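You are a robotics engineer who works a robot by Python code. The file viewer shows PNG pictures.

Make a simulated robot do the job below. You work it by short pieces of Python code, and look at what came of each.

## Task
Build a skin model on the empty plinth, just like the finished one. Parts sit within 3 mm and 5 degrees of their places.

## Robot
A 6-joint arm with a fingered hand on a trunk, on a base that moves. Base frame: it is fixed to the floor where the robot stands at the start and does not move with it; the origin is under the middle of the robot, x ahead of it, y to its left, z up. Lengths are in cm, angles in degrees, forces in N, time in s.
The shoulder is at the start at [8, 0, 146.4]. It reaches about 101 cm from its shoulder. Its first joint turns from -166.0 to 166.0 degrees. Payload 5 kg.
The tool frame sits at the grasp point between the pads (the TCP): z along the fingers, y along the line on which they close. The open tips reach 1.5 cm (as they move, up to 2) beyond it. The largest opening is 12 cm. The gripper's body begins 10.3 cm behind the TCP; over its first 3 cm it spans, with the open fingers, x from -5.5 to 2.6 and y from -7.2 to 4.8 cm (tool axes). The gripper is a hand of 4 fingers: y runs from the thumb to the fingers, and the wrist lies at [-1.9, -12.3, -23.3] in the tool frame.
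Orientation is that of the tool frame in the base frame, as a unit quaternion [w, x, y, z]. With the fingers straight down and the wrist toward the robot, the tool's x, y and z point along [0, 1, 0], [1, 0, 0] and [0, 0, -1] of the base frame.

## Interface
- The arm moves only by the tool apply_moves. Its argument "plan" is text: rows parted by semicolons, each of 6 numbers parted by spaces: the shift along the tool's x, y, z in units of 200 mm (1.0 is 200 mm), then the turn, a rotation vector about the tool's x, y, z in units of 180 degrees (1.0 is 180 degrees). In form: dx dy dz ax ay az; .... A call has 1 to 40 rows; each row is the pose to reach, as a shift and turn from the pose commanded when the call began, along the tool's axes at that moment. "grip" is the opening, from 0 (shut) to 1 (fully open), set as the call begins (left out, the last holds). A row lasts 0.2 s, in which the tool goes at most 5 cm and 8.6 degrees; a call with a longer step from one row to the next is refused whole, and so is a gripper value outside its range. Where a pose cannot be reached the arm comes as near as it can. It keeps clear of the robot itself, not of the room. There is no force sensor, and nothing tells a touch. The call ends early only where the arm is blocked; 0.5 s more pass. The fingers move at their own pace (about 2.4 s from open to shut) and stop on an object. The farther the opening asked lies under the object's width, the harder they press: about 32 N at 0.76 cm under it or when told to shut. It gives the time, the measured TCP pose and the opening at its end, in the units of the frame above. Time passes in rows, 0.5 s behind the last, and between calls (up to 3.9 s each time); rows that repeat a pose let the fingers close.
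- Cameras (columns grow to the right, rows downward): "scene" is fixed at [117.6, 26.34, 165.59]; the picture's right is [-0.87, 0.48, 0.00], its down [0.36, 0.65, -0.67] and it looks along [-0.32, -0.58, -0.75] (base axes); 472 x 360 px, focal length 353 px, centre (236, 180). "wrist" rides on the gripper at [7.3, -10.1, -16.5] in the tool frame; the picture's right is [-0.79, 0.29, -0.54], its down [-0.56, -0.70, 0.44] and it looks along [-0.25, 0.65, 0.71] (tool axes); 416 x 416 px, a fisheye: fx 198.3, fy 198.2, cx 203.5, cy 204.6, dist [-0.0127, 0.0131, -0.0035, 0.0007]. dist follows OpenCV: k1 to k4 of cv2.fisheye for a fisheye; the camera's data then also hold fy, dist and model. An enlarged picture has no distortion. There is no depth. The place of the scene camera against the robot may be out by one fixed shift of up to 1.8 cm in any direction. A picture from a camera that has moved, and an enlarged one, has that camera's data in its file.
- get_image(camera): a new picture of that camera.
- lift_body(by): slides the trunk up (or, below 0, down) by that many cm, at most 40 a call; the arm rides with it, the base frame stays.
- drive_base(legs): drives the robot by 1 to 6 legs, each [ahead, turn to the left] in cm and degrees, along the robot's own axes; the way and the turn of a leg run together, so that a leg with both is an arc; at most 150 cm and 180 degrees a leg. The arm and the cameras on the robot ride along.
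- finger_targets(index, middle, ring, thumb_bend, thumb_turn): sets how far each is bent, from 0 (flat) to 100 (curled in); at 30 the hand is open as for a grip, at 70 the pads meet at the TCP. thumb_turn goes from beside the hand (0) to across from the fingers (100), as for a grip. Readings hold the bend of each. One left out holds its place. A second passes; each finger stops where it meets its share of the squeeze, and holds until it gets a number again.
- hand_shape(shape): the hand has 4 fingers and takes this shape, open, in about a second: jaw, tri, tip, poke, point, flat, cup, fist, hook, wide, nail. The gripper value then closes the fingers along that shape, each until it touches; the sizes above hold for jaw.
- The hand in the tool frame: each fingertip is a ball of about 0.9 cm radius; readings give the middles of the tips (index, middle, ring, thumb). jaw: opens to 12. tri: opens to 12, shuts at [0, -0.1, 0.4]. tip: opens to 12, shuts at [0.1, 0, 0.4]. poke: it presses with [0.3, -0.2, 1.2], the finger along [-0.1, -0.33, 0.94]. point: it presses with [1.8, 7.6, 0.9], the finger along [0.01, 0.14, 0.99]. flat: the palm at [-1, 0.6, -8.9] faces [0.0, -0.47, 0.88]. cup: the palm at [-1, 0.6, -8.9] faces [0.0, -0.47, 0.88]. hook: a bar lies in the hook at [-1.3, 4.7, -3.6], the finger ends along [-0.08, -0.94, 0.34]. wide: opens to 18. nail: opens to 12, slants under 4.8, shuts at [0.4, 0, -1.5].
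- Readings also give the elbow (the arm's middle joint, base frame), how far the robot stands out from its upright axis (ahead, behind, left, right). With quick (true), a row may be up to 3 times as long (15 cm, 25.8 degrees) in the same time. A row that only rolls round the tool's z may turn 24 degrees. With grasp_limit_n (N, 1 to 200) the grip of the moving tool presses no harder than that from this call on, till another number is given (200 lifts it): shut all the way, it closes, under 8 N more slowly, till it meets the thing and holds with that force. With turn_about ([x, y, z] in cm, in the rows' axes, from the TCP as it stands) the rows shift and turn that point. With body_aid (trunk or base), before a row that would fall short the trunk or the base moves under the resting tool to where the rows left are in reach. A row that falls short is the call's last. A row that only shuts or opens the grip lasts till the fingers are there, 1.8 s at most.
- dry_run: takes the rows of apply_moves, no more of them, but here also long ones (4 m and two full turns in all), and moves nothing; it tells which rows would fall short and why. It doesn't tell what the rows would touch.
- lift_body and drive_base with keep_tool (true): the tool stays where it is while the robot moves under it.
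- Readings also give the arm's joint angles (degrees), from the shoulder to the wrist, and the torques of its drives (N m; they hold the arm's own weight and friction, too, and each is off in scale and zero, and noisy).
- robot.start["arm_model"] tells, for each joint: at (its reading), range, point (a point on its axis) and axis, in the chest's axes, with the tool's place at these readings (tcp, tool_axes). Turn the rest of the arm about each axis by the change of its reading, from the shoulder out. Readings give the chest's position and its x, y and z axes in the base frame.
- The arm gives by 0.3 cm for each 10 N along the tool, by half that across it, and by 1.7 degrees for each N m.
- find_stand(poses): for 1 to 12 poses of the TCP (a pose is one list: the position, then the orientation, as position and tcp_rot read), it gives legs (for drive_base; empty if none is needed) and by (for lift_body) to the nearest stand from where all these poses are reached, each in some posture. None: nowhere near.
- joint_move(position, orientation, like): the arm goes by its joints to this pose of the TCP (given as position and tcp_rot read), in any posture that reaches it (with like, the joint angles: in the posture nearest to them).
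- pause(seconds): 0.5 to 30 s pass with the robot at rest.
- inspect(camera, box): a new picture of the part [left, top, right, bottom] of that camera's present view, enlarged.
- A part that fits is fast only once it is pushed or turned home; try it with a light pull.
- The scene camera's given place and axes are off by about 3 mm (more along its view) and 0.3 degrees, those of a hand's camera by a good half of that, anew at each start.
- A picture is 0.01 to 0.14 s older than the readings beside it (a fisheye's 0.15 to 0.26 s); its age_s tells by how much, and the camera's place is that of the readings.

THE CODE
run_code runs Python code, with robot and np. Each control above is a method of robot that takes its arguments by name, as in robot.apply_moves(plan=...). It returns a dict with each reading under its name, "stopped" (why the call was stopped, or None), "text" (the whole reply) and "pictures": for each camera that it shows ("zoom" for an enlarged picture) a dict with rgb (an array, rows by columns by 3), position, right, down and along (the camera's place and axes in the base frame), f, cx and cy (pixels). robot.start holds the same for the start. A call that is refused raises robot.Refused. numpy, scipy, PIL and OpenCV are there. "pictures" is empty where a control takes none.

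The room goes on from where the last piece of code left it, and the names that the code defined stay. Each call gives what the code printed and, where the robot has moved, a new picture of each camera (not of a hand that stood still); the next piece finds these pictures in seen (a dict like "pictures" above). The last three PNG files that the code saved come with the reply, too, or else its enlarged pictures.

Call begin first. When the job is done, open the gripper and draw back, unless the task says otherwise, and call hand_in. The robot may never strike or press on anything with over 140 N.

Request:
begin()

```text
The code runs in /workdir/runs/start0.
time: 0.0
position: [48.53, -56.55, 112.17]
tcp_rot: [0.0, 0.707, 0.708, -0.001]
width: 11.94
shape: jaw
bend: [30.0, 30.0, 30.0, 30.0, 97.0]
fingertips: [[0.82, 6.83, 0.39], [-1.47, 6.87, 0.55], [-3.63, 6.91, -0.01], [-0.01, -6.91, 0.11]]
joint angles: [64.3, 48.9, 0.0, 69.9, 33.3, -99.0, -53.1]
joint torques: [0.28, 23.65, -2.25, 9.65, 1.01, 1.26, 0.21]
elbow: [22.69, -29.72, 122.63]
trunk travel left (down, up): [-74.3, 9.7]
robot x, y, heading: [-0.01, -0.07, 0.1]
stands out: [57.7, 29.6, 33.8, 63.9]
chest position: [0.09, -0.13, 146.46]
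chest axes: [[1.0, 0.0, -0.0001], [0.0, 1.0, 0.0002], [0.0001, -0.0002, 1.0]]
at 0 s; pictures: scene, wrist
```

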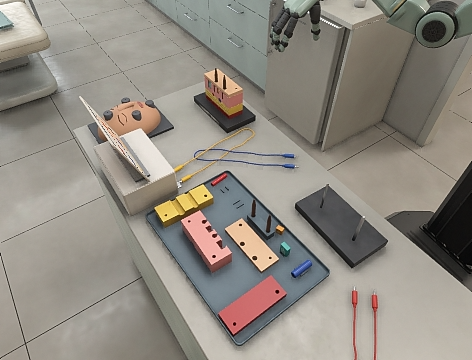

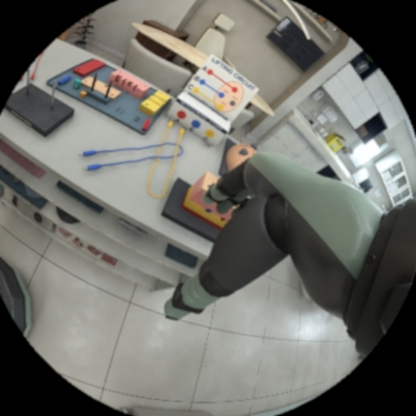

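```python
import numpy as np, cv2
from PIL import Image
print(robot.start.keys())
print(robot.start['text'])
print(robot.start['arm_model'])
for k,v in robot.start['pictures'].items():
    print(k,{a:b for a,b in v.items() if a!='rgb'})
r=robot.inspect(camera='scene',box=[185,55,265,135]); print({a:b for a,b in r['pictures']['zoom'].items() if a!='rgb'}, r['pictures']['zoom']['rgb'].shape)
Image.fromarray(r['pictures']['zoom']['rgb']).save('a.png')
r=robot.inspect(camera='scene',box=[140,160,340,350]); Image.fromarray(r['pictures']['zoom']['rgb']).save('b.png')
r=robot.inspect(camera='scene',box=[285,175,395,275]); Image.fromarray(r['pictures']['zoom']['rgb']).save('c.png')
```

```text
dict_keys(['stopped', 'text', 'time', 'position', 'tcp_rot', 'width', 'shape', 'bend', 'fingertips', 'joint angles', 'joint torques', 'elbow', 'trunk travel left (down, up)', 'robot x, y, heading', 'stands out', 'chest position', 'chest axes', 'pictures', 'arm_model'])
time: 0.0
position: [48.53, -56.55, 112.17]
tcp_rot: [0.0, 0.707, 0.708, -0.001]
width: 11.94
shape: jaw
bend: [30.0, 30.0, 30.0, 30.0, 97.0]
fingertips: [[0.82, 6.83, 0.39], [-1.47, 6.87, 0.55], [-3.63, 6.91, -0.01], [-0.01, -6.91, 0.11]]
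joint angles: [64.3, 48.9, 0.0, 69.9, 33.3, -99.0, -53.1]
joint torques: [0.28, 23.65, -2.25, 9.65, 1.01, 1.26, 0.21]
elbow: [22.69, -29.72, 122.63]
trunk travel left (down, up): [-74.3, 9.7]
robot x, y, heading: [-0.01, -0.07, 0.1]
stands out: [57.7, 29.6, 33.8, 63.9]
chest position: [0.09, -0.13, 146.46]
chest axes: [[1.0, 0.0, -0.0001], [0.0, 1.0, 0.0002], [0.0001, -0.0002, 1.0]]
{'at': [64.26, 48.9, 0.0, 69.89, 33.28, -98.95, -53.09], 'range': [[-164.0, 164.0], [-66.0, 124.0], [0.0, 0.0], [2.0, 147.0], [-164.0, 164.0], [-115.0, 115.0], [-172.0, 172.0]], 'point': [[7.99, 0.03, 10.51], [7.99, 0.03, 0.01], [11.99, -8.26, -8.02], [22.42, -29.9, -23.83], [27.37, -40.17, -21.98], [36.16, -58.41, -10.85], [40.37, -58.41, -16.44]], 'axis': [[0.0001, -0.0002, -1.0], [-0.9008, -0.4342, 0.0], [0.0, 0.0, 0.0], [-0.9008, -0.4342, 0.0], [0.3805, -0.7893, 0.4819], [-0.6382, -0.6012, -0.4808], [0.6019, -0.0002, -0.7986]], 'slides': [False, False, False, False, False, False, False], 'tcp': [48.45, -56.47, -34.15], 'tool_axes': [[-0.0005, 1.0, -0.0006], [1.0, 0.0005, 0.0001], [0.0001, -0.0006, -1.0]]}
scene {'position': array([117.6 ,  26.34, 165.59]), 'right': array([-0.8747,  0.4846,  0.    ]), 'down': array([ 0.3618,  0.653 , -0.6653]), 'along': array([-0.3224, -0.5819, -0.7466]), 'f': 352.8, 'cx': 236.0, 'cy': 180.0, 'age_s': 0.035}
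wrist {'position': array([ 38.2 , -49.28, 128.66]), 'right': array([ 0.2878, -0.7891,  0.5427]), 'down': array([-0.6995, -0.5602, -0.4437]), 'along': array([ 0.6542, -0.2518, -0.7132]), 'f': 198.3, 'cx': 203.5, 'cy': 204.6, 'fy': 198.2, 'dist': array([-0.0127,  0.0131, -0.0035,  0.0007]), 'model': 'fisheye', 'age_s': 0.212}
{'position': array([117.6 ,  26.34, 165.59]), 'right': array([-0.8747,  0.4846,  0.    ]), 'down': array([ 0.3618,  0.653 , -0.6653]), 'along': array([-0.3224, -0.5819, -0.7466]), 'f': 1587.6, 'cx': 285.5, 'cy': 562.5, 'age_s': 0.035} (360, 472, 3)
at 0 s; pictures: a.png, b.png, c.png
```

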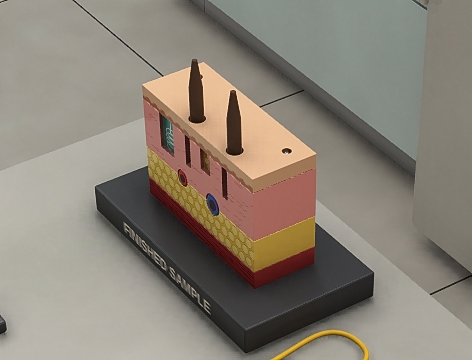

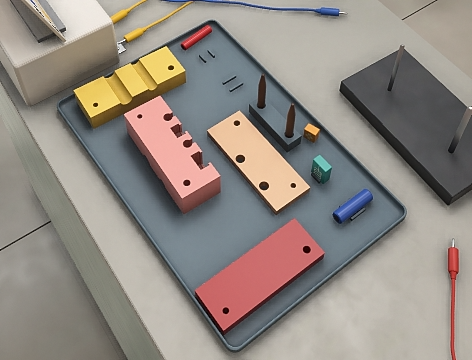

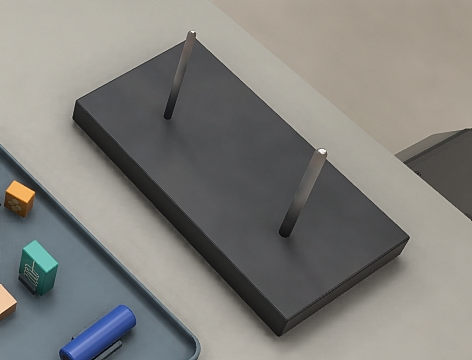

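```python
def zoom(cam,box,name=None,scale=2):
    r=robot.inspect(camera=cam,box=box); z=r['pictures']['zoom']
    if name:
        im=Image.fromarray(z['rgb']); im=im.resize((int(im.width*scale),int(im.height*scale)),Image.LANCZOS); im.save(name)
    return z
z1=zoom('scene',[195,62,255,122],'a.png',2.5)
z2=zoom('scene',[150,165,245,240],'b.png',2.5)
z3=zoom('scene',[220,190,320,285],'c.png',2.5)
```

```text
at 0 s; pictures: a.png, b.png, c.png
```

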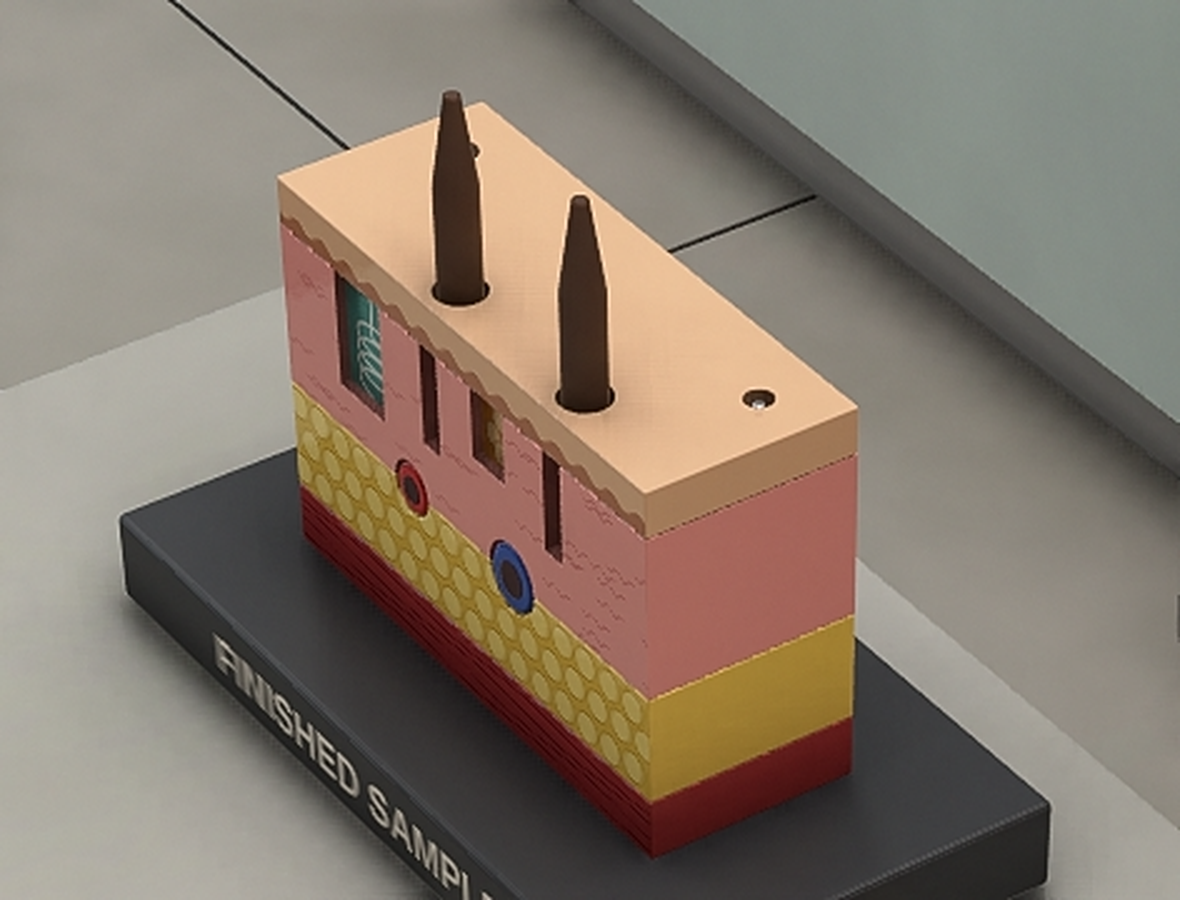

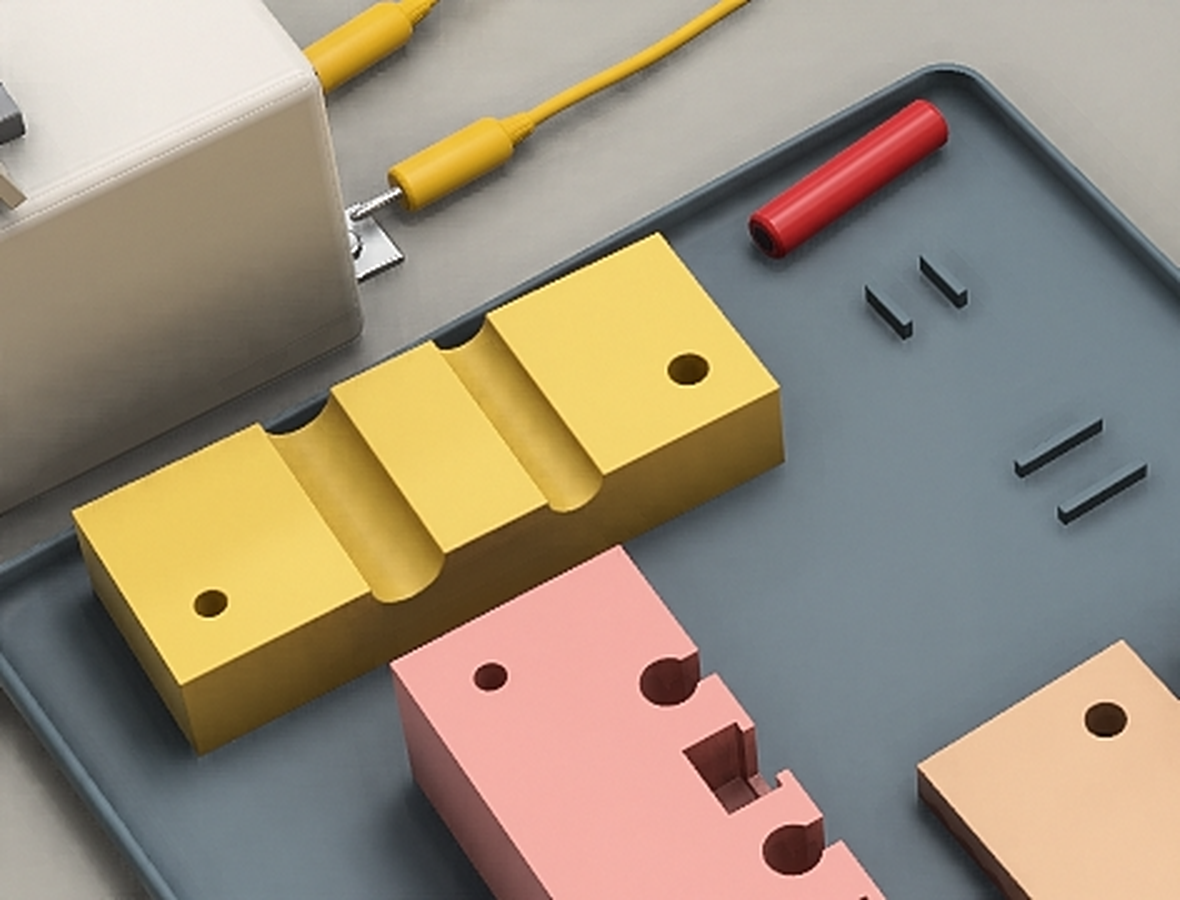

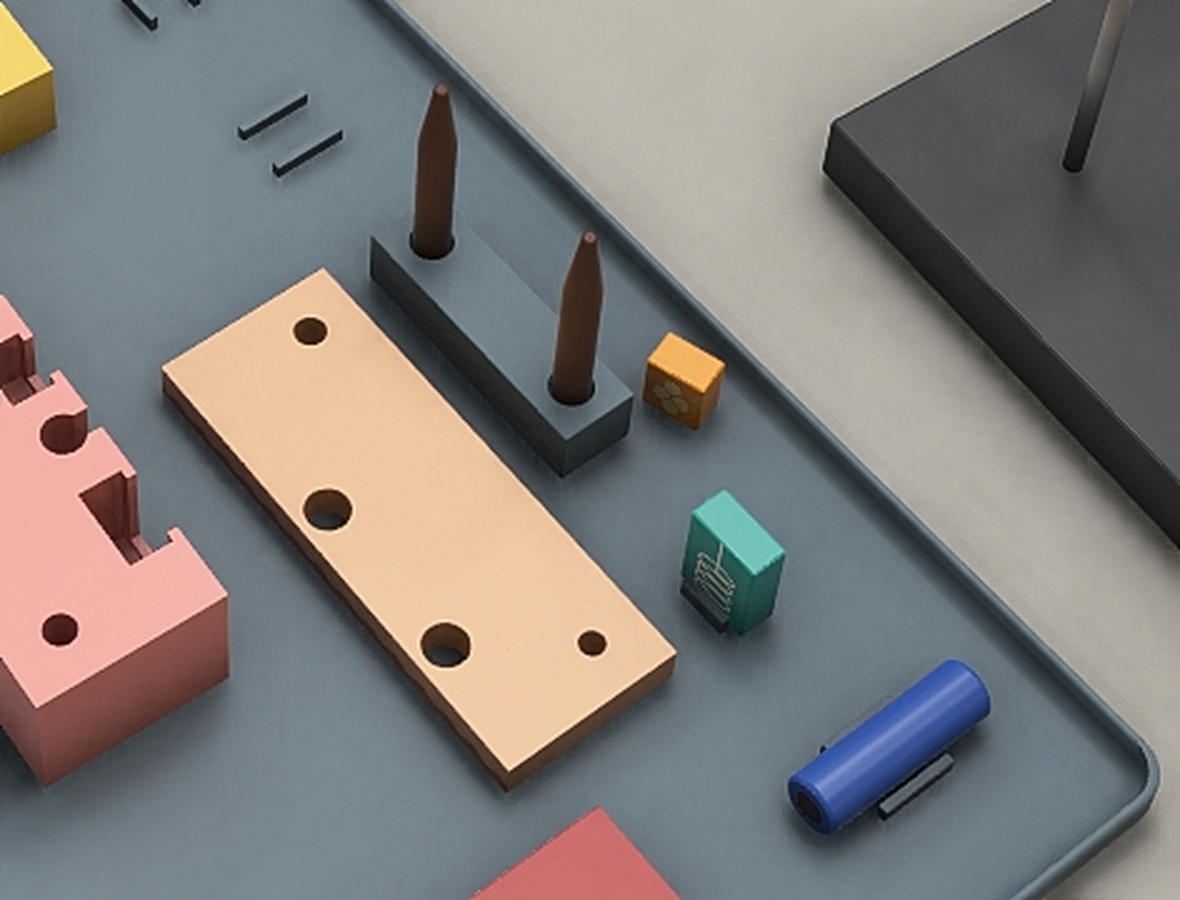

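```python
import time
from scipy.spatial.transform import Rotation as Rot
from scipy.optimize import least_squares
np.set_printoptions(precision=3,suppress=True,linewidth=160)
def ray(c,u,v):
    x=(u-c['cx'])/c['f']; y=(v-c['cy'])/c.get('fy',c['f'])
    if c.get('model')=='fisheye':
        td=np.hypot(x,y); k=c['dist']; t=td
        for _ in range(20):
            f=t*(1+k[0]*t**2+k[1]*t**4+k[2]*t**6+k[3]*t**8)-td
            t-=f/(1+3*k[0]*t**2+5*k[1]*t**4+7*k[2]*t**6+9*k[3]*t**8)
        d=np.array([np.sin(t)*x/max(td,1e-9),np.sin(t)*y/max(td,1e-9),np.cos(t)])
    else: d=np.array([x,y,1.])
    d=d[0]*np.array(c['right'])+d[1]*np.array(c['down'])+d[2]*np.array(c['along'])
    return np.array(c['position'],float),d/np.linalg.norm(d)
def proj(c,P):
    P=np.atleast_2d(np.array(P,float))-np.array(c['position'])
    X=P@np.array(c['right']);Y=P@np.array(c['down']);Z=P@np.array(c['along'])
    if c.get('model')=='fisheye':
        r=np.hypot(X,Y); t=np.arctan2(r,Z); k=c['dist']
        td=t*(1+k[0]*t**2+k[1]*t**4+k[2]*t**6+k[3]*t**8)
        o=np.c_[c['cx']+c['f']*td*X/r,c['cy']+c['fy']*td*Y/r]
    else: o=np.c_[c['cx']+c['f']*X/Z,c['cy']+c.get('fy',c['f'])*Y/Z]
    return o[0] if len(o)==1 else o
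def onz(c,u,v,z):
    o,d=ray(c,u,v); return o+d*(z-o[2])/d[2]
def tri(rays):
    A=np.zeros((3,3));b=np.zeros(3)
    for o,d in rays:
        M=np.eye(3)-np.outer(d,d);A+=M;b+=M@o
    p=np.linalg.solve(A,b)
    return p,[round(float(np.linalg.norm(np.cross(p-o,d))),3) for o,d in rays]
S0=robot.start['pictures']['scene'];W0=robot.start['pictures']['wrist']
print(tri([ray(S0,296,156),ray(W0,82,154)]))
print(tri([ray(S0,297,167),ray(W0,85,169)]))
zw=zoom('wrist',[0,50,180,190],'a.png',2.5)
zw2=zoom('wrist',[150,130,280,260],'b.png',2)
z4=zoom('scene',[205,265,300,345],'c.png',2.5)
print({a:b for a,b in zw.items() if a!='rgb'},zw['rgb'].shape)
```

```text
(array([ 64.303, -30.871,  90.937]), [0.855, 0.855])
(array([ 63.898, -31.486,  85.812]), [0.167, 0.167])
{'position': array([ 38.2 , -49.28, 128.66]), 'right': array([ 0.288, -0.789,  0.543]), 'down': array([-0.7  , -0.56 , -0.444]), 'along': array([ 0.654, -0.252, -0.713]), 'f': 200.9, 'cx': 430.7, 'cy': 430.7, 'age_s': 0.212} (416, 416, 3)
at 0 s; pictures: a.png, b.png, c.png
```

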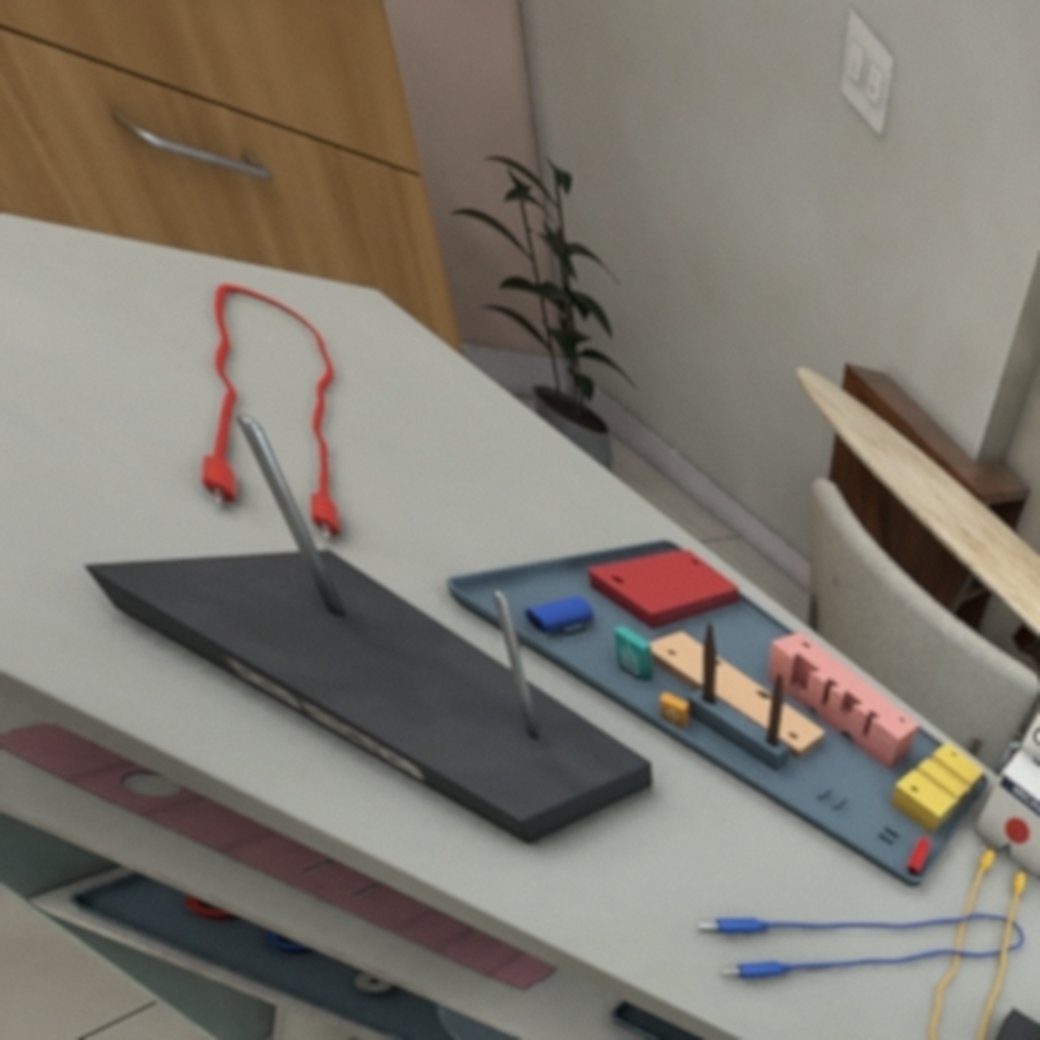

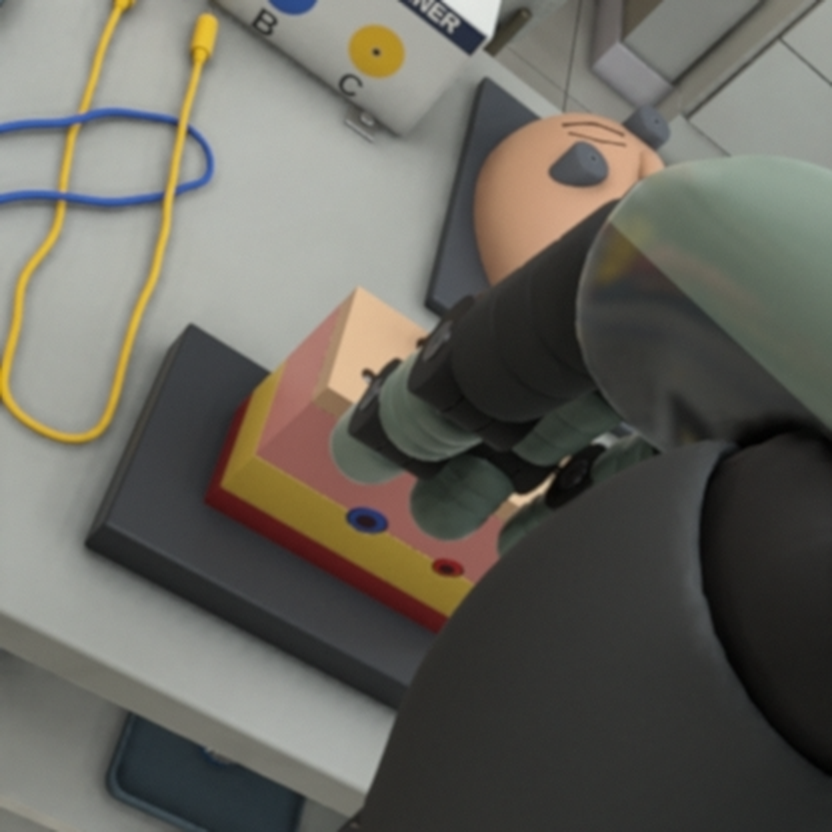

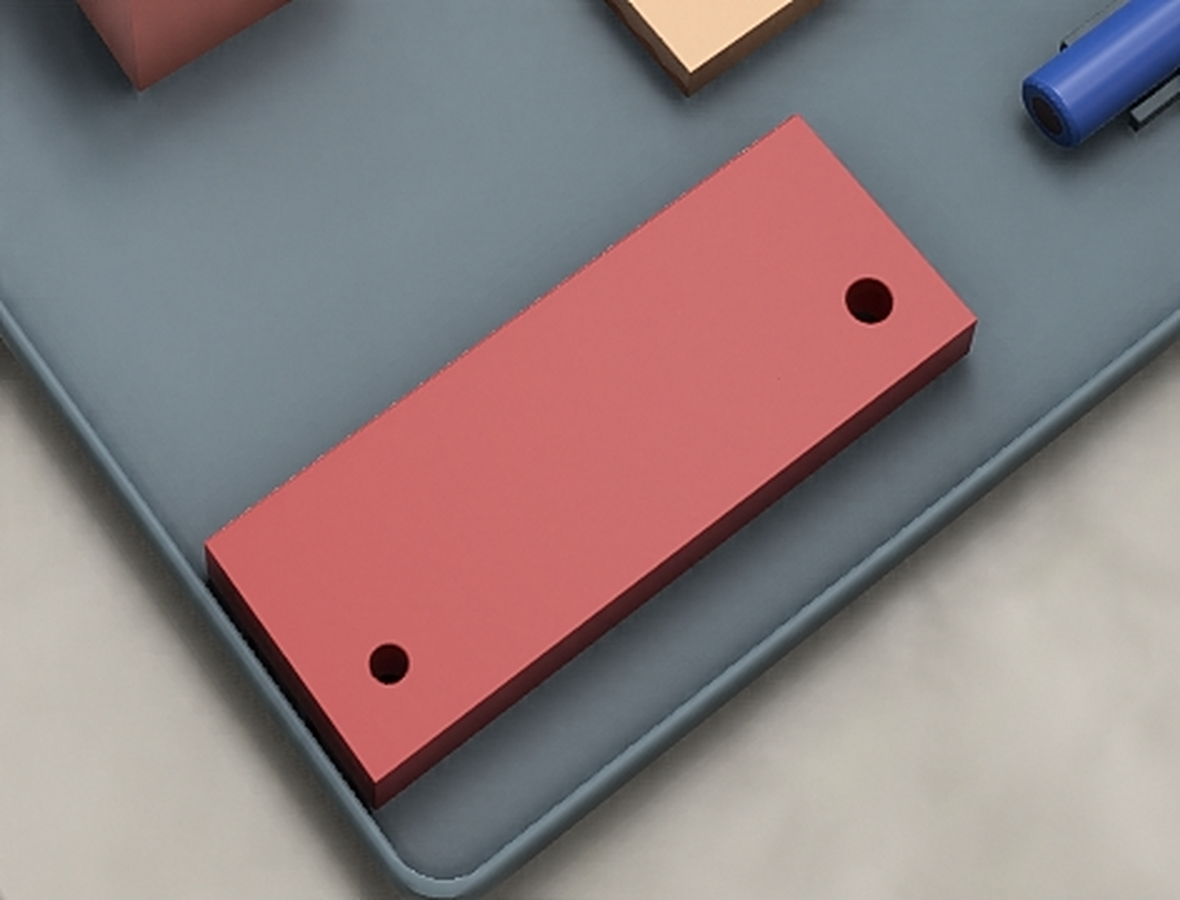

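```python
for n,(u,v) in dict(plinthA=(295,207),plinthB=(352,267),plinthC=(388,243),trayA=(227,172),trayB=(329,273),trayC=(238,345),trayD=(146,215),edge1=(472,291),edge2=(252,105),far1=(74,130),far2=(205,355),red=(219,179),blue=(302,268),teal=(285,252),orange=(280,231),muscle=(253,308),pink=(207,248),yellow=(185,209),tan=(252,245),sample=(225,110)).items():
    print(n,onz(S0,u,v,85.5))
def q2R(q): return Rot.from_quat([q[1],q[2],q[3],q[0]]).as_matrix()
def R2q(R):
    q=Rot.from_matrix(R).as_quat(); return [float(q[3]),float(q[0]),float(q[1]),float(q[2])]
R0=np.array([[0,1,0],[1,0,0],[0,0,-1.]])
def Rz(a): return Rot.from_euler('z',a,degrees=True).as_matrix()
def Rx(a): return Rot.from_euler('x',a,degrees=True).as_matrix()
def Ry(a): return Rot.from_euler('y',a,degrees=True).as_matrix()
def pose(p,R): return [float(x) for x in p]+R2q(R)
for ps in ([pose([60,-3,95],R0),pose([95,0,87],Rz(90)@R0),pose([92,-27,88],Rz(90)@R0),pose([75,-30,87],Rz(90)@R0)],[pose([60,-3,95],R0),pose([95,0,87],Rz(-90)@R0)],[pose([60,-3,95],Rz(90)@R0),pose([82,-10,87],Rz(-90)@R0)],[pose([60,-3,95],R0),pose([82,-10,87],Rz(180)@R0)]):
    print(robot.find_stand(poses=ps)['text'])
```

```text
plinthA [ 73.314 -18.94   85.5  ]
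plinthB [71.799  3.339 85.5  ]
plinthC [58.866  2.601 85.5  ]
trayA [ 83.847 -40.344  85.5  ]
trayB [77.849  1.841 85.5  ]
trayC [105.625   5.612  85.5  ]
trayD [111.354 -36.811  85.5  ]
edge1 [51.103 21.96  85.5  ]
edge2 [ 59.504 -66.134  85.5  ]
far1 [121.034 -83.788  85.5  ]
far2 [112.684   3.98   85.5  ]
red [ 87.35  -38.951  85.5  ]
blue [82.863 -2.479 85.5  ]
teal [84.012 -8.272 85.5  ]
orange [ 81.565 -14.245  85.5  ]
muscle [98.689  0.267 85.5  ]
pink [101.051 -19.057  85.5  ]
yellow [100.986 -33.459  85.5  ]
tan [ 90.379 -14.168  85.5  ]
sample [ 69.786 -68.342  85.5  ]
legs: None
by: None
legs: [[0.0, 33.7], [27.04, 0.0], [0.0, -33.7]]
by: -10.0
legs: [[0.0, -33.7], [27.04, 0.0], [0.0, 33.7]]
by: 0.0
legs: None
by: None
at 0 s; pictures: scene, wrist
```

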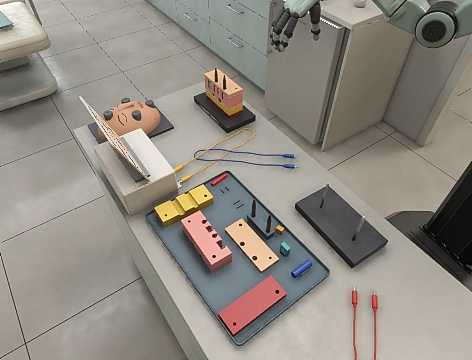

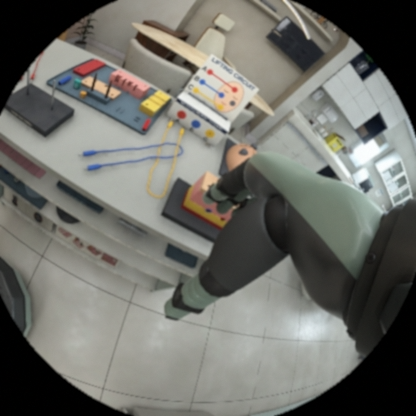

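```python
AM=robot.start['arm_model']
JI=[0,1,3,4,5,6]
def fk(q,full=False):
    Rm=np.eye(3);t=np.zeros(3);pts=[]
    for i in range(7):
        p=np.array(AM['point'][i]);pts.append(Rm@p+t)
        if i==2: continue
        a=np.array(AM['axis'][i]);a=a/np.linalg.norm(a)
        Ri=Rot.from_rotvec(a*np.radians(q[i]-AM['at'][i])).as_matrix()
        t=t+Rm@(p-Ri@p);Rm=Rm@Ri
    P=Rm@np.array(AM['tcp'])+t;R=Rm@np.array(AM['tool_axes']).T
    return (P,R,pts) if full else (P,R)
LO=np.array([r[0] for r in AM['range']])[JI];HI=np.array([r[1] for r in AM['range']])[JI]
def ik(p,R,chest,head,q0):
    Rc=Rz(head);pl=Rc.T@(np.array(p)-np.array(chest));Rl=Rc.T@R
    def f(x):
        q=np.zeros(7);q[JI]=x;P,RR=fk(q)
        return np.r_[P-pl,20*Rot.from_matrix(RR@Rl.T).as_rotvec()]
    s=least_squares(f,np.clip(np.array(q0,float)[JI],LO+.01,HI-.01),bounds=(LO,HI),max_nfev=60)
    q=np.zeros(7);q[JI]=s.x
    return q,np.linalg.norm(s.fun)
class St: pass
st=St()
def upd(r):
    st.r=r; st.p=np.array(r['position'],float); st.R=q2R(r['tcp_rot']); st.q=np.array(r['joint angles'])
    st.chest=np.array(r['chest position']); st.head=r['robot x, y, heading'][2]
    return r
upd(robot.start); st.cp=st.p.copy(); st.cR=R0.copy()
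def rows_for(way,step=2.5,astep=6.0):
    # way: list of (p,R) waypoints in the base frame
    rows=[];p0,Ra=st.cp,st.cR
    for p1,R1 in way:
        p1=np.array(p1,float);rv=Rot.from_matrix(Ra.T@R1).as_rotvec()
        n=max(1,int(np.ceil(max(np.linalg.norm(p1-p0)/step,np.degrees(np.linalg.norm(rv))/astep)-1e-6)))
        for k in range(1,n+1):
            rows.append((p0+(p1-p0)*k/n,Ra@Rot.from_rotvec(rv*k/n).as_matrix()))
        p0,Ra=p1,R1
    return rows
def plan_of(rows):
    return '; '.join(' '.join('%.6f'%x for x in np.r_[st.cR.T@(p-st.cp)/20,Rot.from_matrix(st.cR.T@R).as_rotvec()/np.pi]) for p,R in rows)
def yaw_of(R): 
    return np.degrees(np.arctan2(R[1,1],R[0,1]))
def rep():
    e=np.degrees(Rot.from_matrix(st.R@st.cR.T).as_rotvec())
    print('t',st.r['time'],'p',st.p,'err',st.p-st.cp,'rerr',e.round(2),'w',st.r['width'],'q',st.q,'stop',st.r['stopped'])
def go(way,step=2.5,astep=6.0,hold=0,quiet=False,**kw):
    rows=rows_for(way,step,astep); rows+= [rows[-1]]*hold
    while rows:
        ch,rows=rows[:40],rows[40:]
        r=robot.apply_moves(plan=plan_of(ch),**kw);upd(r)
        st.cp,st.cR=ch[-1][0].copy(),ch[-1][1].copy()
        if r['stopped']:
            print('STOPPED',r['text']); st.cp,st.cR=st.p.copy(),st.R.copy(); break
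    if not quiet: rep()
    return r
def mv(p=None,R=None,**kw):
    return go([(st.cp if p is None else p,st.cR if R is None else R)],**kw)
def dry(way):
    return robot.dry_run(plan=plan_of([(np.array(p,float),R) for p,R in way]))['text']
q0=st.q
for ch in ([0,0,146.4],[0,0,130],[15,-10,135],[20,-10,130]):
    print(ch)
    for p,a in (([65,-8,97],5),([65,-8,88],5),([98,0,87],95),([98,0,87],-85),([100,-33,88],95),([100,-19,88],5),([65,-8,97],95),([65,-8,97],-85),([90,-14,87],95),([90,-14,87],-85)):
        q,e=ik(p,Rz(a)@R0,ch,0,q0);print('  ',p,a,q.round(0),round(e,2))
```

```text
[0, 0, 146.4]
   [65, -8, 97] 5 [ 14.  15.   0. 102.  11. -82. -17.] 0.0
   [65, -8, 88] 5 [ 14.  12.   0.  91.  12. -68. -20.] 0.0
   [98, 0, 87] 95 [   5.   60.    0.   12.   38.  -50. -115.] 16.71
   [98, 0, 87] -85 [ -5.  58.   0.  12. -39. -50. 106.] 13.84
   [100, -33, 88] 95 [  24.   62.    0.   12.   33.  -50. -131.] 23.43
   [100, -19, 88] 5 [ 14.  58.   0.  12.  18. -20. -30.] 12.21
   [65, -8, 97] 95 [  19.   40.    0.   61.   37. -113. -103.] 0.0
   [65, -8, 97] -85 [  -4.   26.    0.   86.  -39. -107.   76.] 0.0
   [90, -14, 87] 95 [  16.   60.    0.   12.   34.  -60. -122.] 13.29
   [90, -14, 87] -85 [  3.  57.   0.  12. -40. -53.  99.] 8.2
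[0, 0, 130]
   [65, -8, 97] 5 [  14.   28.    0.  114.   12. -106.  -12.] 0.0
   [65, -8, 88] 5 [ 14.  20.   0. 109.  11. -93. -15.] 0.0
   [98, 0, 87] 95 [   6.   71.    0.   12.   36.  -64. -108.] 12.93
   [98, 0, 87] -85 [ -7.  70.   0.  12. -37. -64.  99.] 9.62
   [100, -33, 88] 95 [  24.   72.    0.   12.   32.  -61. -125.] 19.85
   [100, -19, 88] 5 [ 15.  69.   0.  12.  15. -34. -27.] 7.23
   [65, -8, 97] 95 [  21.   41.    0.   81.   50. -115.  -84.] 6.77
   [65, -8, 97] -85 [  -5.   31.    0.  102.  -47. -115.   60.] 3.32
   [90, -14, 87] 95 [  17.   71.    0.   12.   34.  -76. -115.] 9.77
   [90, -14, 87] -85 [  2.  70.   0.  12. -37. -70.  91.] 4.07
[15, -10, 135]
   [65, -8, 97] 5 [   2.    5.    0.  140.    4. -108.   -4.] 0.0
   [65, -8, 88] 5 [  2.  -5.   0. 132.   4. -90.  -6.] 0.0
   [98, 0, 87] 95 [   1.   66.    0.   12.   37.  -75. -104.] 4.16
   [98, 0, 87] -85 [-17.  66.   0.  12. -36. -81. 107.] 2.59
   [100, -33, 88] 95 [  23.   69.    0.   12.   32.  -78. -122.] 9.42
   [100, -19, 88] 5 [ 10.  46.   0.  54.  10. -64. -17.] 0.0
   [65, -8, 97] 95 [  16.   12.    0.  120.   52. -115.  -74.] 7.44
   [65, -8, 97] -85 [ -21.    6.    0.  128.  -51. -115.   71.] 6.79
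   [90, -14, 87] 95 [  13.   66.    0.   12.   35.  -89. -112.] 0.53
   [90, -14, 87] -85 [  -7.   43.    0.   58.  -38. -100.   85.] 0.0
[20, -10, 130]
   [65, -8, 97] 5 [   4.    5.    0.  147.    8. -115.   -4.] 2.88
   [65, -8, 88] 5 [   2.   -7.    0.  144.    5. -100.   -5.] 0.0
   [98, 0, 87] 95 [   2.   69.    0.   12.   37.  -86. -101.] 0.34
   [98, 0, 87] -85 [ -18.   57.    0.   38.  -37. -102.   98.] 0.0
   [100, -33, 88] 95 [  25.   72.    0.   12.   31.  -89. -121.] 5.94
   [100, -19, 88] 5 [ 11.  39.   0.  75.  10. -79. -15.] 0.0
   [65, -8, 97] 95 [  20.    7.    0.  133.   60. -115.  -67.] 10.04
   [65, -8, 97] -85 [ -25.   -0.    0.  141.  -56. -115.   66.] 9.32
   [90, -14, 87] 95 [  14.   49.    0.   55.   38. -112.  -97.] 0.0
   [90, -14, 87] -85 [  -8.   36.    0.   79.  -40. -111.   76.] 0.0
at 0 s; pictures: none, as the robot has not moved
```

```python
print(dry([([50,-35,114],R0),([55,-15,112],R0)]))
views=[]
def keep(r,name):
    v=dict(r['pictures']['wrist']);v['name']=name;v['tp']=st.p.copy();v['tR']=st.R.copy();views.append(v);return v
r=go([([50,-35,114],R0),([55,-15,112],R0)],step=3,hold=2)
print(r['text'])
P,R=fk(st.q);print(P+st.chest,R)
keep(r,'v1')
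zA=zoom('wrist',[60,60,260,260],'a.png',2.5)
```

```text
every row is in reach
fingertips at the last pose, as now bent (base frame): [[61.7, -14.1, 111.6], [61.8, -16.3, 111.5], [61.8, -18.5, 112.1], [48.0, -14.9, 111.8]]
t 3.7 p [ 54.85 -15.19 111.98] err [-0.15 -0.19 -0.02] rerr [-0.08  0.08  0.08] w 11.98 q [  26.2   18.5    0.   128.    16.6 -111.6  -15.3] stop None
time: 3.7
position: [54.85, -15.19, 111.98]
tcp_rot: [0.0, 0.707, 0.708, -0.001]
width: 11.98
shape: jaw
bend: [30.0, 30.0, 30.0, 30.0, 97.0]
fingertips: [[0.82, 6.83, 0.39], [-1.47, 6.87, 0.55], [-3.63, 6.91, -0.01], [-0.01, -6.91, 0.11]]
joint angles: [26.2, 18.5, 0.0, 128.0, 16.6, -111.6, -15.3]
joint torques: [1.16, 12.42, -2.88, 7.34, 0.44, 1.81, 0.43]
elbow: [22.92, -7.23, 109.05]
joints allow a turn about the tool's z of: [50.0, -20.0]
trunk travel left (down, up): [-74.3, 9.7]
robot x, y, heading: [-0.01, -0.07, 0.1]
stands out: [64.1, 29.6, 33.8, 33.8]
chest position: [0.06, -0.17, 146.46]
chest axes: [[1.0, 0.0, 0.0001], [0.0, 1.0, 0.0005], [-0.0001, -0.0005, 1.0]]
[ 54.943 -15.244 111.996] [[-0.001  1.    -0.   ]
 [ 1.     0.001 -0.001]
 [-0.001 -0.    -1.   ]]
Traceback (most recent call last):
  File "code6", line 8, in <module>
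    keep(r,'v1')
    ~~~~^^^^^^^^
  File "code6", line 4, in keep
    v=dict(r['pictures']['wrist']);v['name']=name;v['tp']=st.p.copy();v['tR']=st.R.copy();views.append(v);return v
           ~~~~~~~~~~~~~^^^^^^^^^
KeyError: 'wrist'
at 4 s; pictures: scene, wrist
```

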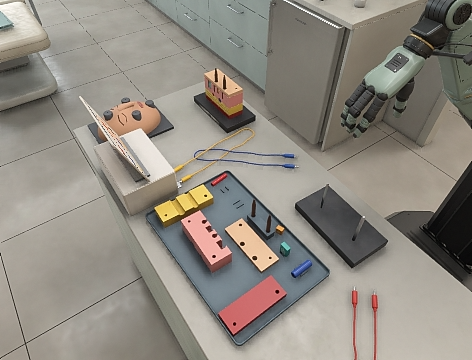

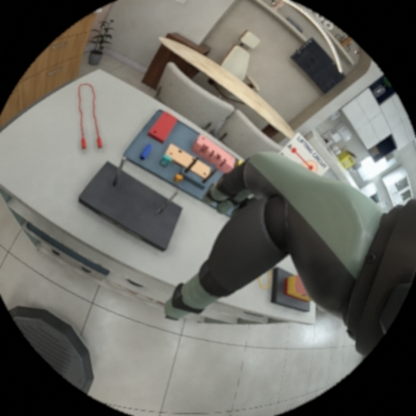

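```python
Z={}
def zz(cam,box,key,scale=2.5,fn=None):
    r=robot.inspect(camera=cam,box=[int(round(b)) for b in box]); z=dict(r['pictures']['zoom']); z['scale']=scale; z['tp']=st.p.copy(); z['tR']=st.R.copy(); z['cam']=cam
    im=Image.fromarray(z['rgb']); im=im.resize((int(im.width*scale),int(im.height*scale)),Image.LANCZOS); im.save(fn or key+'.png')
    Z[key]=z; return z
def zr(key,u,v):
    z=Z[key];s=z['scale'];return ray(z,(u+.5)/s-.5+PO,(v+.5)/s-.5+PO)
PO=0.5
zz('wrist',[72,145,192,265],'w1a'); zz('wrist',[115,100,245,230],'w1b'); zz('scene',[285,175,395,275],'s_pl')
for k in Z: print(k,{a:b for a,b in Z[k].items() if a in('position','f','cx','cy','along')})
```

```text
w1a {'position': array([ 44.71,  -7.8 , 128.45]), 'along': array([ 0.652, -0.252, -0.715]), 'f': 548.5, 'cx': 447.7, 'cy': 206.4}
w1b {'position': array([ 44.71,  -7.8 , 128.45]), 'along': array([ 0.652, -0.252, -0.715]), 'f': 537.8, 'cx': 288.7, 'cy': 341.2}
s_pl {'position': array([117.6 ,  26.34, 165.59]), 'along': array([-0.322, -0.582, -0.747]), 'f': 1270.1, 'cx': -138.4, 'cy': 18.0}
at 4 s; pictures: w1a.png, w1b.png, s_pl.png
```

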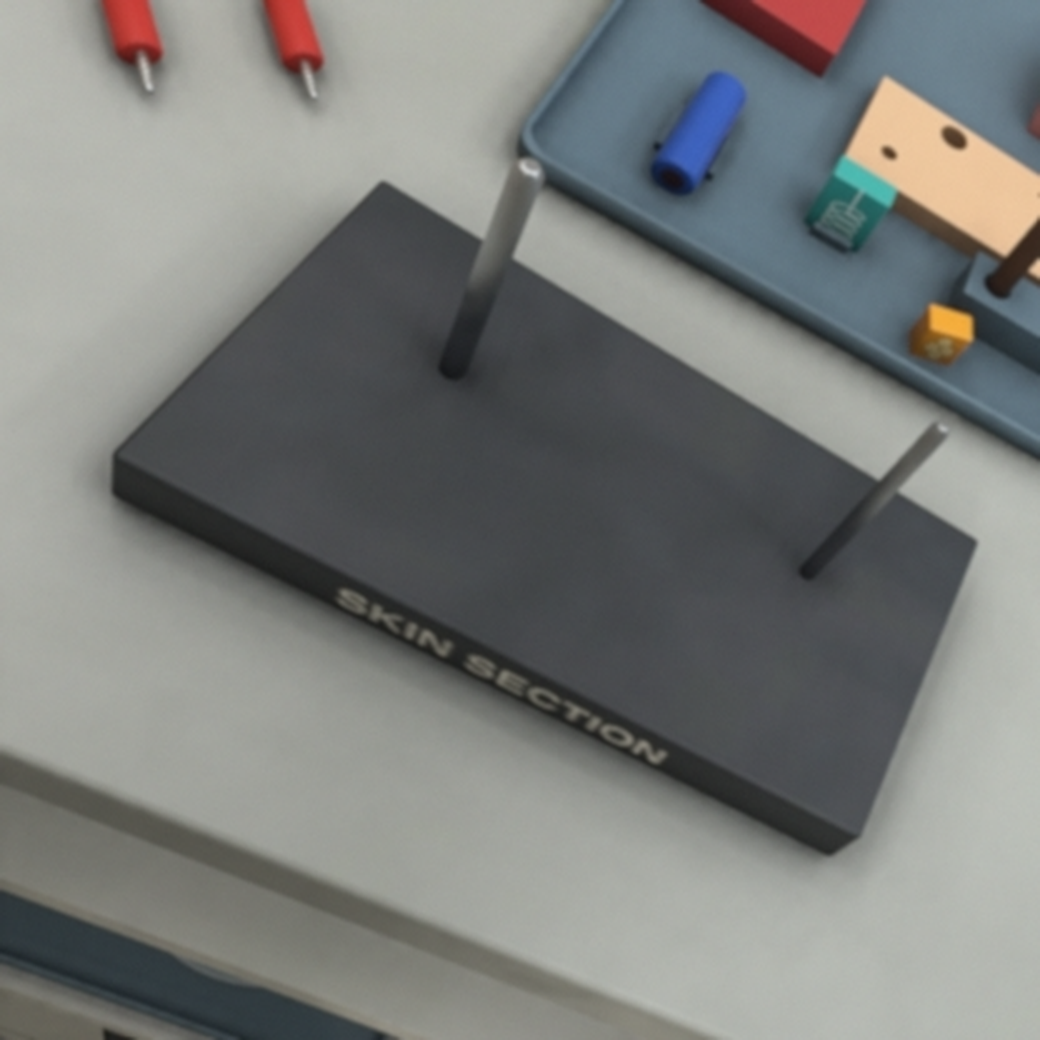

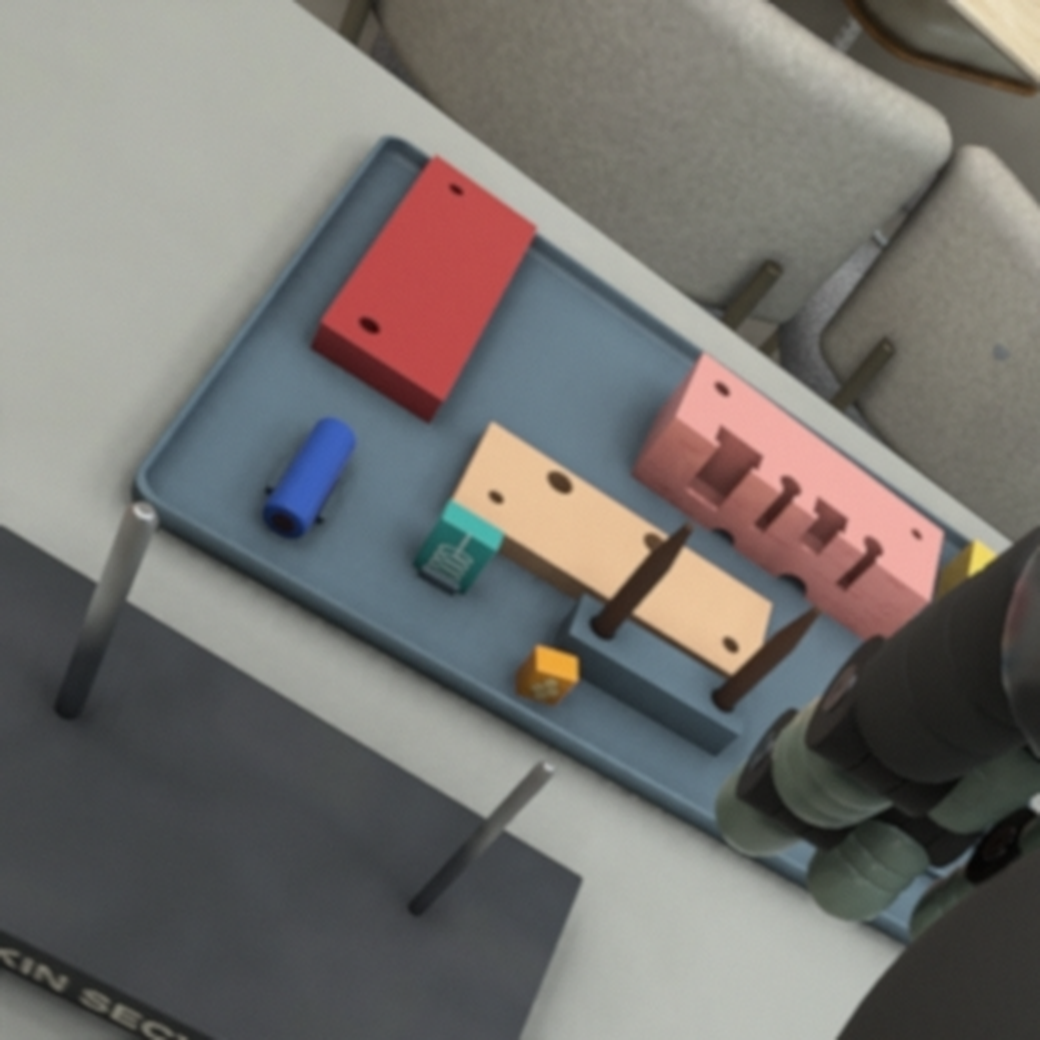

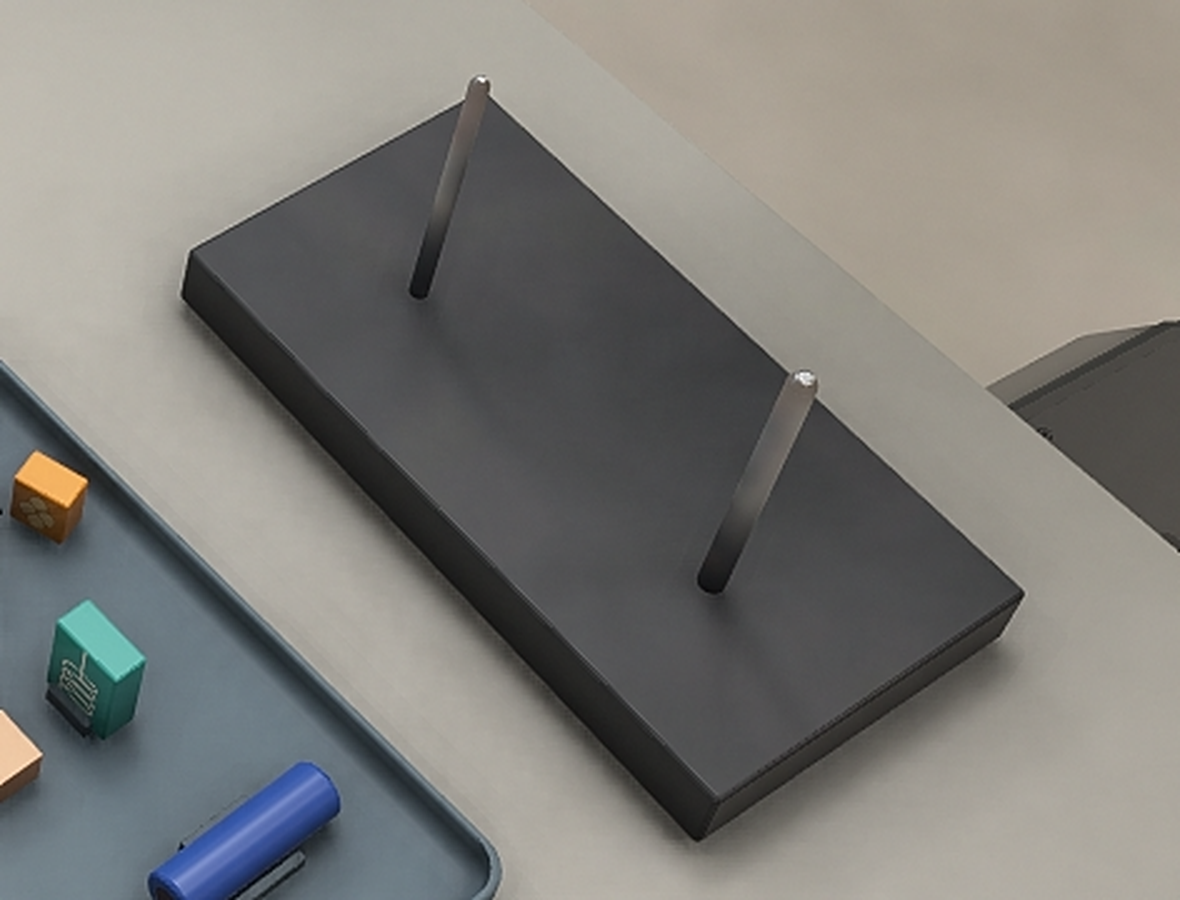

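```python
prs={'pl_back_left':((384,181),(717,803)),'pl_front_left':((117,453),(1024,594)),'pl_back_right':((978,541),(190,251)),'big_base':((453,370),(712,583)),'big_top':((530,170),(804,380)),'sm_base':((808,573),(419,291)),'sm_top':((941,429),(480,83))}
for k,(a,b) in prs.items(): print(k,*tri([zr('w1a',*a),zr('s_pl',*b)]))
print(robot.start['stands out'])
```

```text
pl_back_left [73.393  4.861 90.268] [0.495, 0.495]
pl_front_left [61.556  4.047 90.176] [0.511, 0.511]
pl_back_right [ 74.91  -17.031  90.104] [0.319, 0.319]
big_base [68.991 -0.371 90.253] [0.458, 0.458]
big_top [69.063 -0.385 99.833] [0.451, 0.451]
sm_base [ 69.823 -12.44   90.157] [0.355, 0.355]
sm_top [ 69.939 -12.431  99.675] [0.31, 0.31]
[57.7, 29.6, 33.8, 63.9]
at 4 s; pictures: none, as the robot has not moved
```

```python
def margin(q): 
    x=q[JI]; m=np.minimum(x-LO,HI-x); m[2]=min(HI[2]-x[2],(x[2]-LO[2])/2); return m.min()
def best_h(ps,xy,head=0,hs=(126,132,138,144,150,155)):
    out=[]
    for h in hs:
        m=1e9
        for p,a in ps:
            q,e=ik(p,Rz(a)@R0,[xy[0],xy[1],h],head,[10,30,0,80,0,-80,-a]); m=min(m,margin(q) if e<0.05 else -e)
        out.append(round(m))
    return out
groups={'plinth':[([68,-6.5,91],4),([68,-6.5,108],4)],'muscle':[([98,1,89],94),([98,1,97],94)],'yellow':[([100,-31,89.5],94),([100,-31,97],94)],'pink':[([100,-17,90],4)],'tanA':[([91,-13,89],4),([91,-13,89],-86),([91,-13,89],94)],'art':[([87,-37,89],94)],'art2':[([87,-37,89],-86)],'pl-86':[([68,-6.5,93],-86),([68,-6.5,100],-86)],'pl94':[([68,-6.5,93],94),([68,-6.5,100],94)]}
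t0=time.time()
for xy in ((18,-10),(21,-10),(21,-25),(18,-25)):
    print(xy)
    for g,ps in groups.items(): print('   ',g,best_h(ps,xy))
print(time.time()-t0)
W=seen['wrist']
for uv in ((40,308),(70,325),(90,360),(92,380)): print([onz(W,*uv,z).round(1) for z in (10,20,30)])
for uv in ((0,750),(700,1035)):
    o,d=zr('w1a',*uv);print(o+d*(88-o[2])/d[2])
```

```text
(18, -10)
    plinth [-9, -6, -2, 3, 10, 15]
    muscle [-1, -1, -2, -4, -6, -7]
    yellow [-6, -7, -7, -9, -10, -12]
    pink [31, 35, 31, 27, 20, 0]
    tanA [0, 6, 13, -1, -2, -4]
    art [-1, -1, -2, -4, -5, -7]
    art2 [10, 16, 23, 30, 24, 16]
    pl-86 [-11, -9, -7, -5, -3, -1]
    pl94 [-10, -9, -7, -5, -2, 1]
(21, -10)
    plinth [-11, -7, -4, 1, 6, 11]
    muscle [6, 12, -1, -2, -4, -5]
    yellow [-4, -5, -6, -7, -9, -10]
    pink [27, 35, 36, 32, 26, 19]
    tanA [-1, 3, 9, 16, -1, -3]
    art [-1, 8, -1, -2, -4, -6]
    art2 [7, 14, 21, 28, 29, 23]
    pl-86 [-11, -10, -8, -6, -3, -1]
    pl94 [-11, -9, -7, -5, -2, 0]
(21, -25)
    plinth [-8, -6, -3, 2, 12, 17]
    muscle [13, 0, -2, -3, -5, -6]
    yellow [-1, -2, -3, -4, -6, -8]
    pink [27, 35, 37, 33, 27, 21]
    tanA [-3, 0, 6, 14, 8, -2]
    art [-5, -2, 4, 13, 0, -2]
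    art2 [-1, 4, 10, 18, 26, 27]
    pl-86 [-14, -13, -11, -9, -6, -4]
    pl94 [-7, -6, -3, -1, 5, 12]
(18, -25)
    plinth [-8, -5, -2, 3, 14, 21]
    muscle [-1, -2, -3, -5, -6, -8]
    yellow [-3, -4, -5, -6, -8, -9]
    pink [31, 35, 32, 28, 21, 10]
    tanA [-1, 3, 11, 10, -2, -3]
    art [-2, 1, 10, 0, -2, -3]
    art2 [0, 6, 13, 20, 28, 21]
    pl-86 [-14, -12, -10, -8, -6, -3]
    pl94 [-7, -5, -3, 0, 6, 12]
27.01486587524414
[array([26.6, 12.2, 10. ]), array([28.2, 10.5, 20. ]), array([29.7,  8.8, 30. ])]
[array([28.1, -6.3, 10. ]), array([29.5, -6.5, 20. ]), array([30.9, -6.6, 30. ])]
[array([ 14.9, -23.9,  10. ]), array([ 17.5, -22.5,  20. ]), array([ 20. , -21.1,  30. ])]
[array([  3.6, -29.1,  10. ]), array([  7.1, -27.3,  20. ]), array([ 10.6, -25.5,  30. ])]
[54.464  1.944 88.   ]
[ 56.245 -16.391  88.   ]
at 4 s; pictures: none, as the robot has not moved
```

```python
zz('wrist',[0,200,210,410],'w1c',2.5)
zz('scene',[360,170,472,300],'s_base',2.0)
def search(xy,head=0):
    return {g:max(best_h(ps,xy,head,hs=hs)) for g,(ps,hs) in G2.items()}
G2={'plinth':(groups['plinth'],(150,155)),'muscle':(groups['muscle'],(114,120,126,132)),'yellow':(groups['yellow'],(114,120,126,132))}
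for xy in ((22,-30),(23,-35),(22,-25),(24,-30)):
    print(xy,{g:best_h(ps,xy,0,hs) for g,(ps,hs) in G2.items()})
```

```text
(22, -30) {'plinth': [12, 20], 'muscle': [12, 15, 12, 0], 'yellow': [0, 3, 5, -1]}
(23, -35) {'plinth': [11, 19], 'muscle': [15, 14, 7, -1], 'yellow': [-1, 0, 4, 10]}
(22, -25) {'plinth': [11, 16], 'muscle': [7, 10, 14, 10], 'yellow': [0, 0, -1, -1]}
(24, -30) {'plinth': [11, 18], 'muscle': [7, 10, 15, 15], 'yellow': [-2, -1, 1, 7]}
at 4 s; pictures: w1c.png, s_base.png
```

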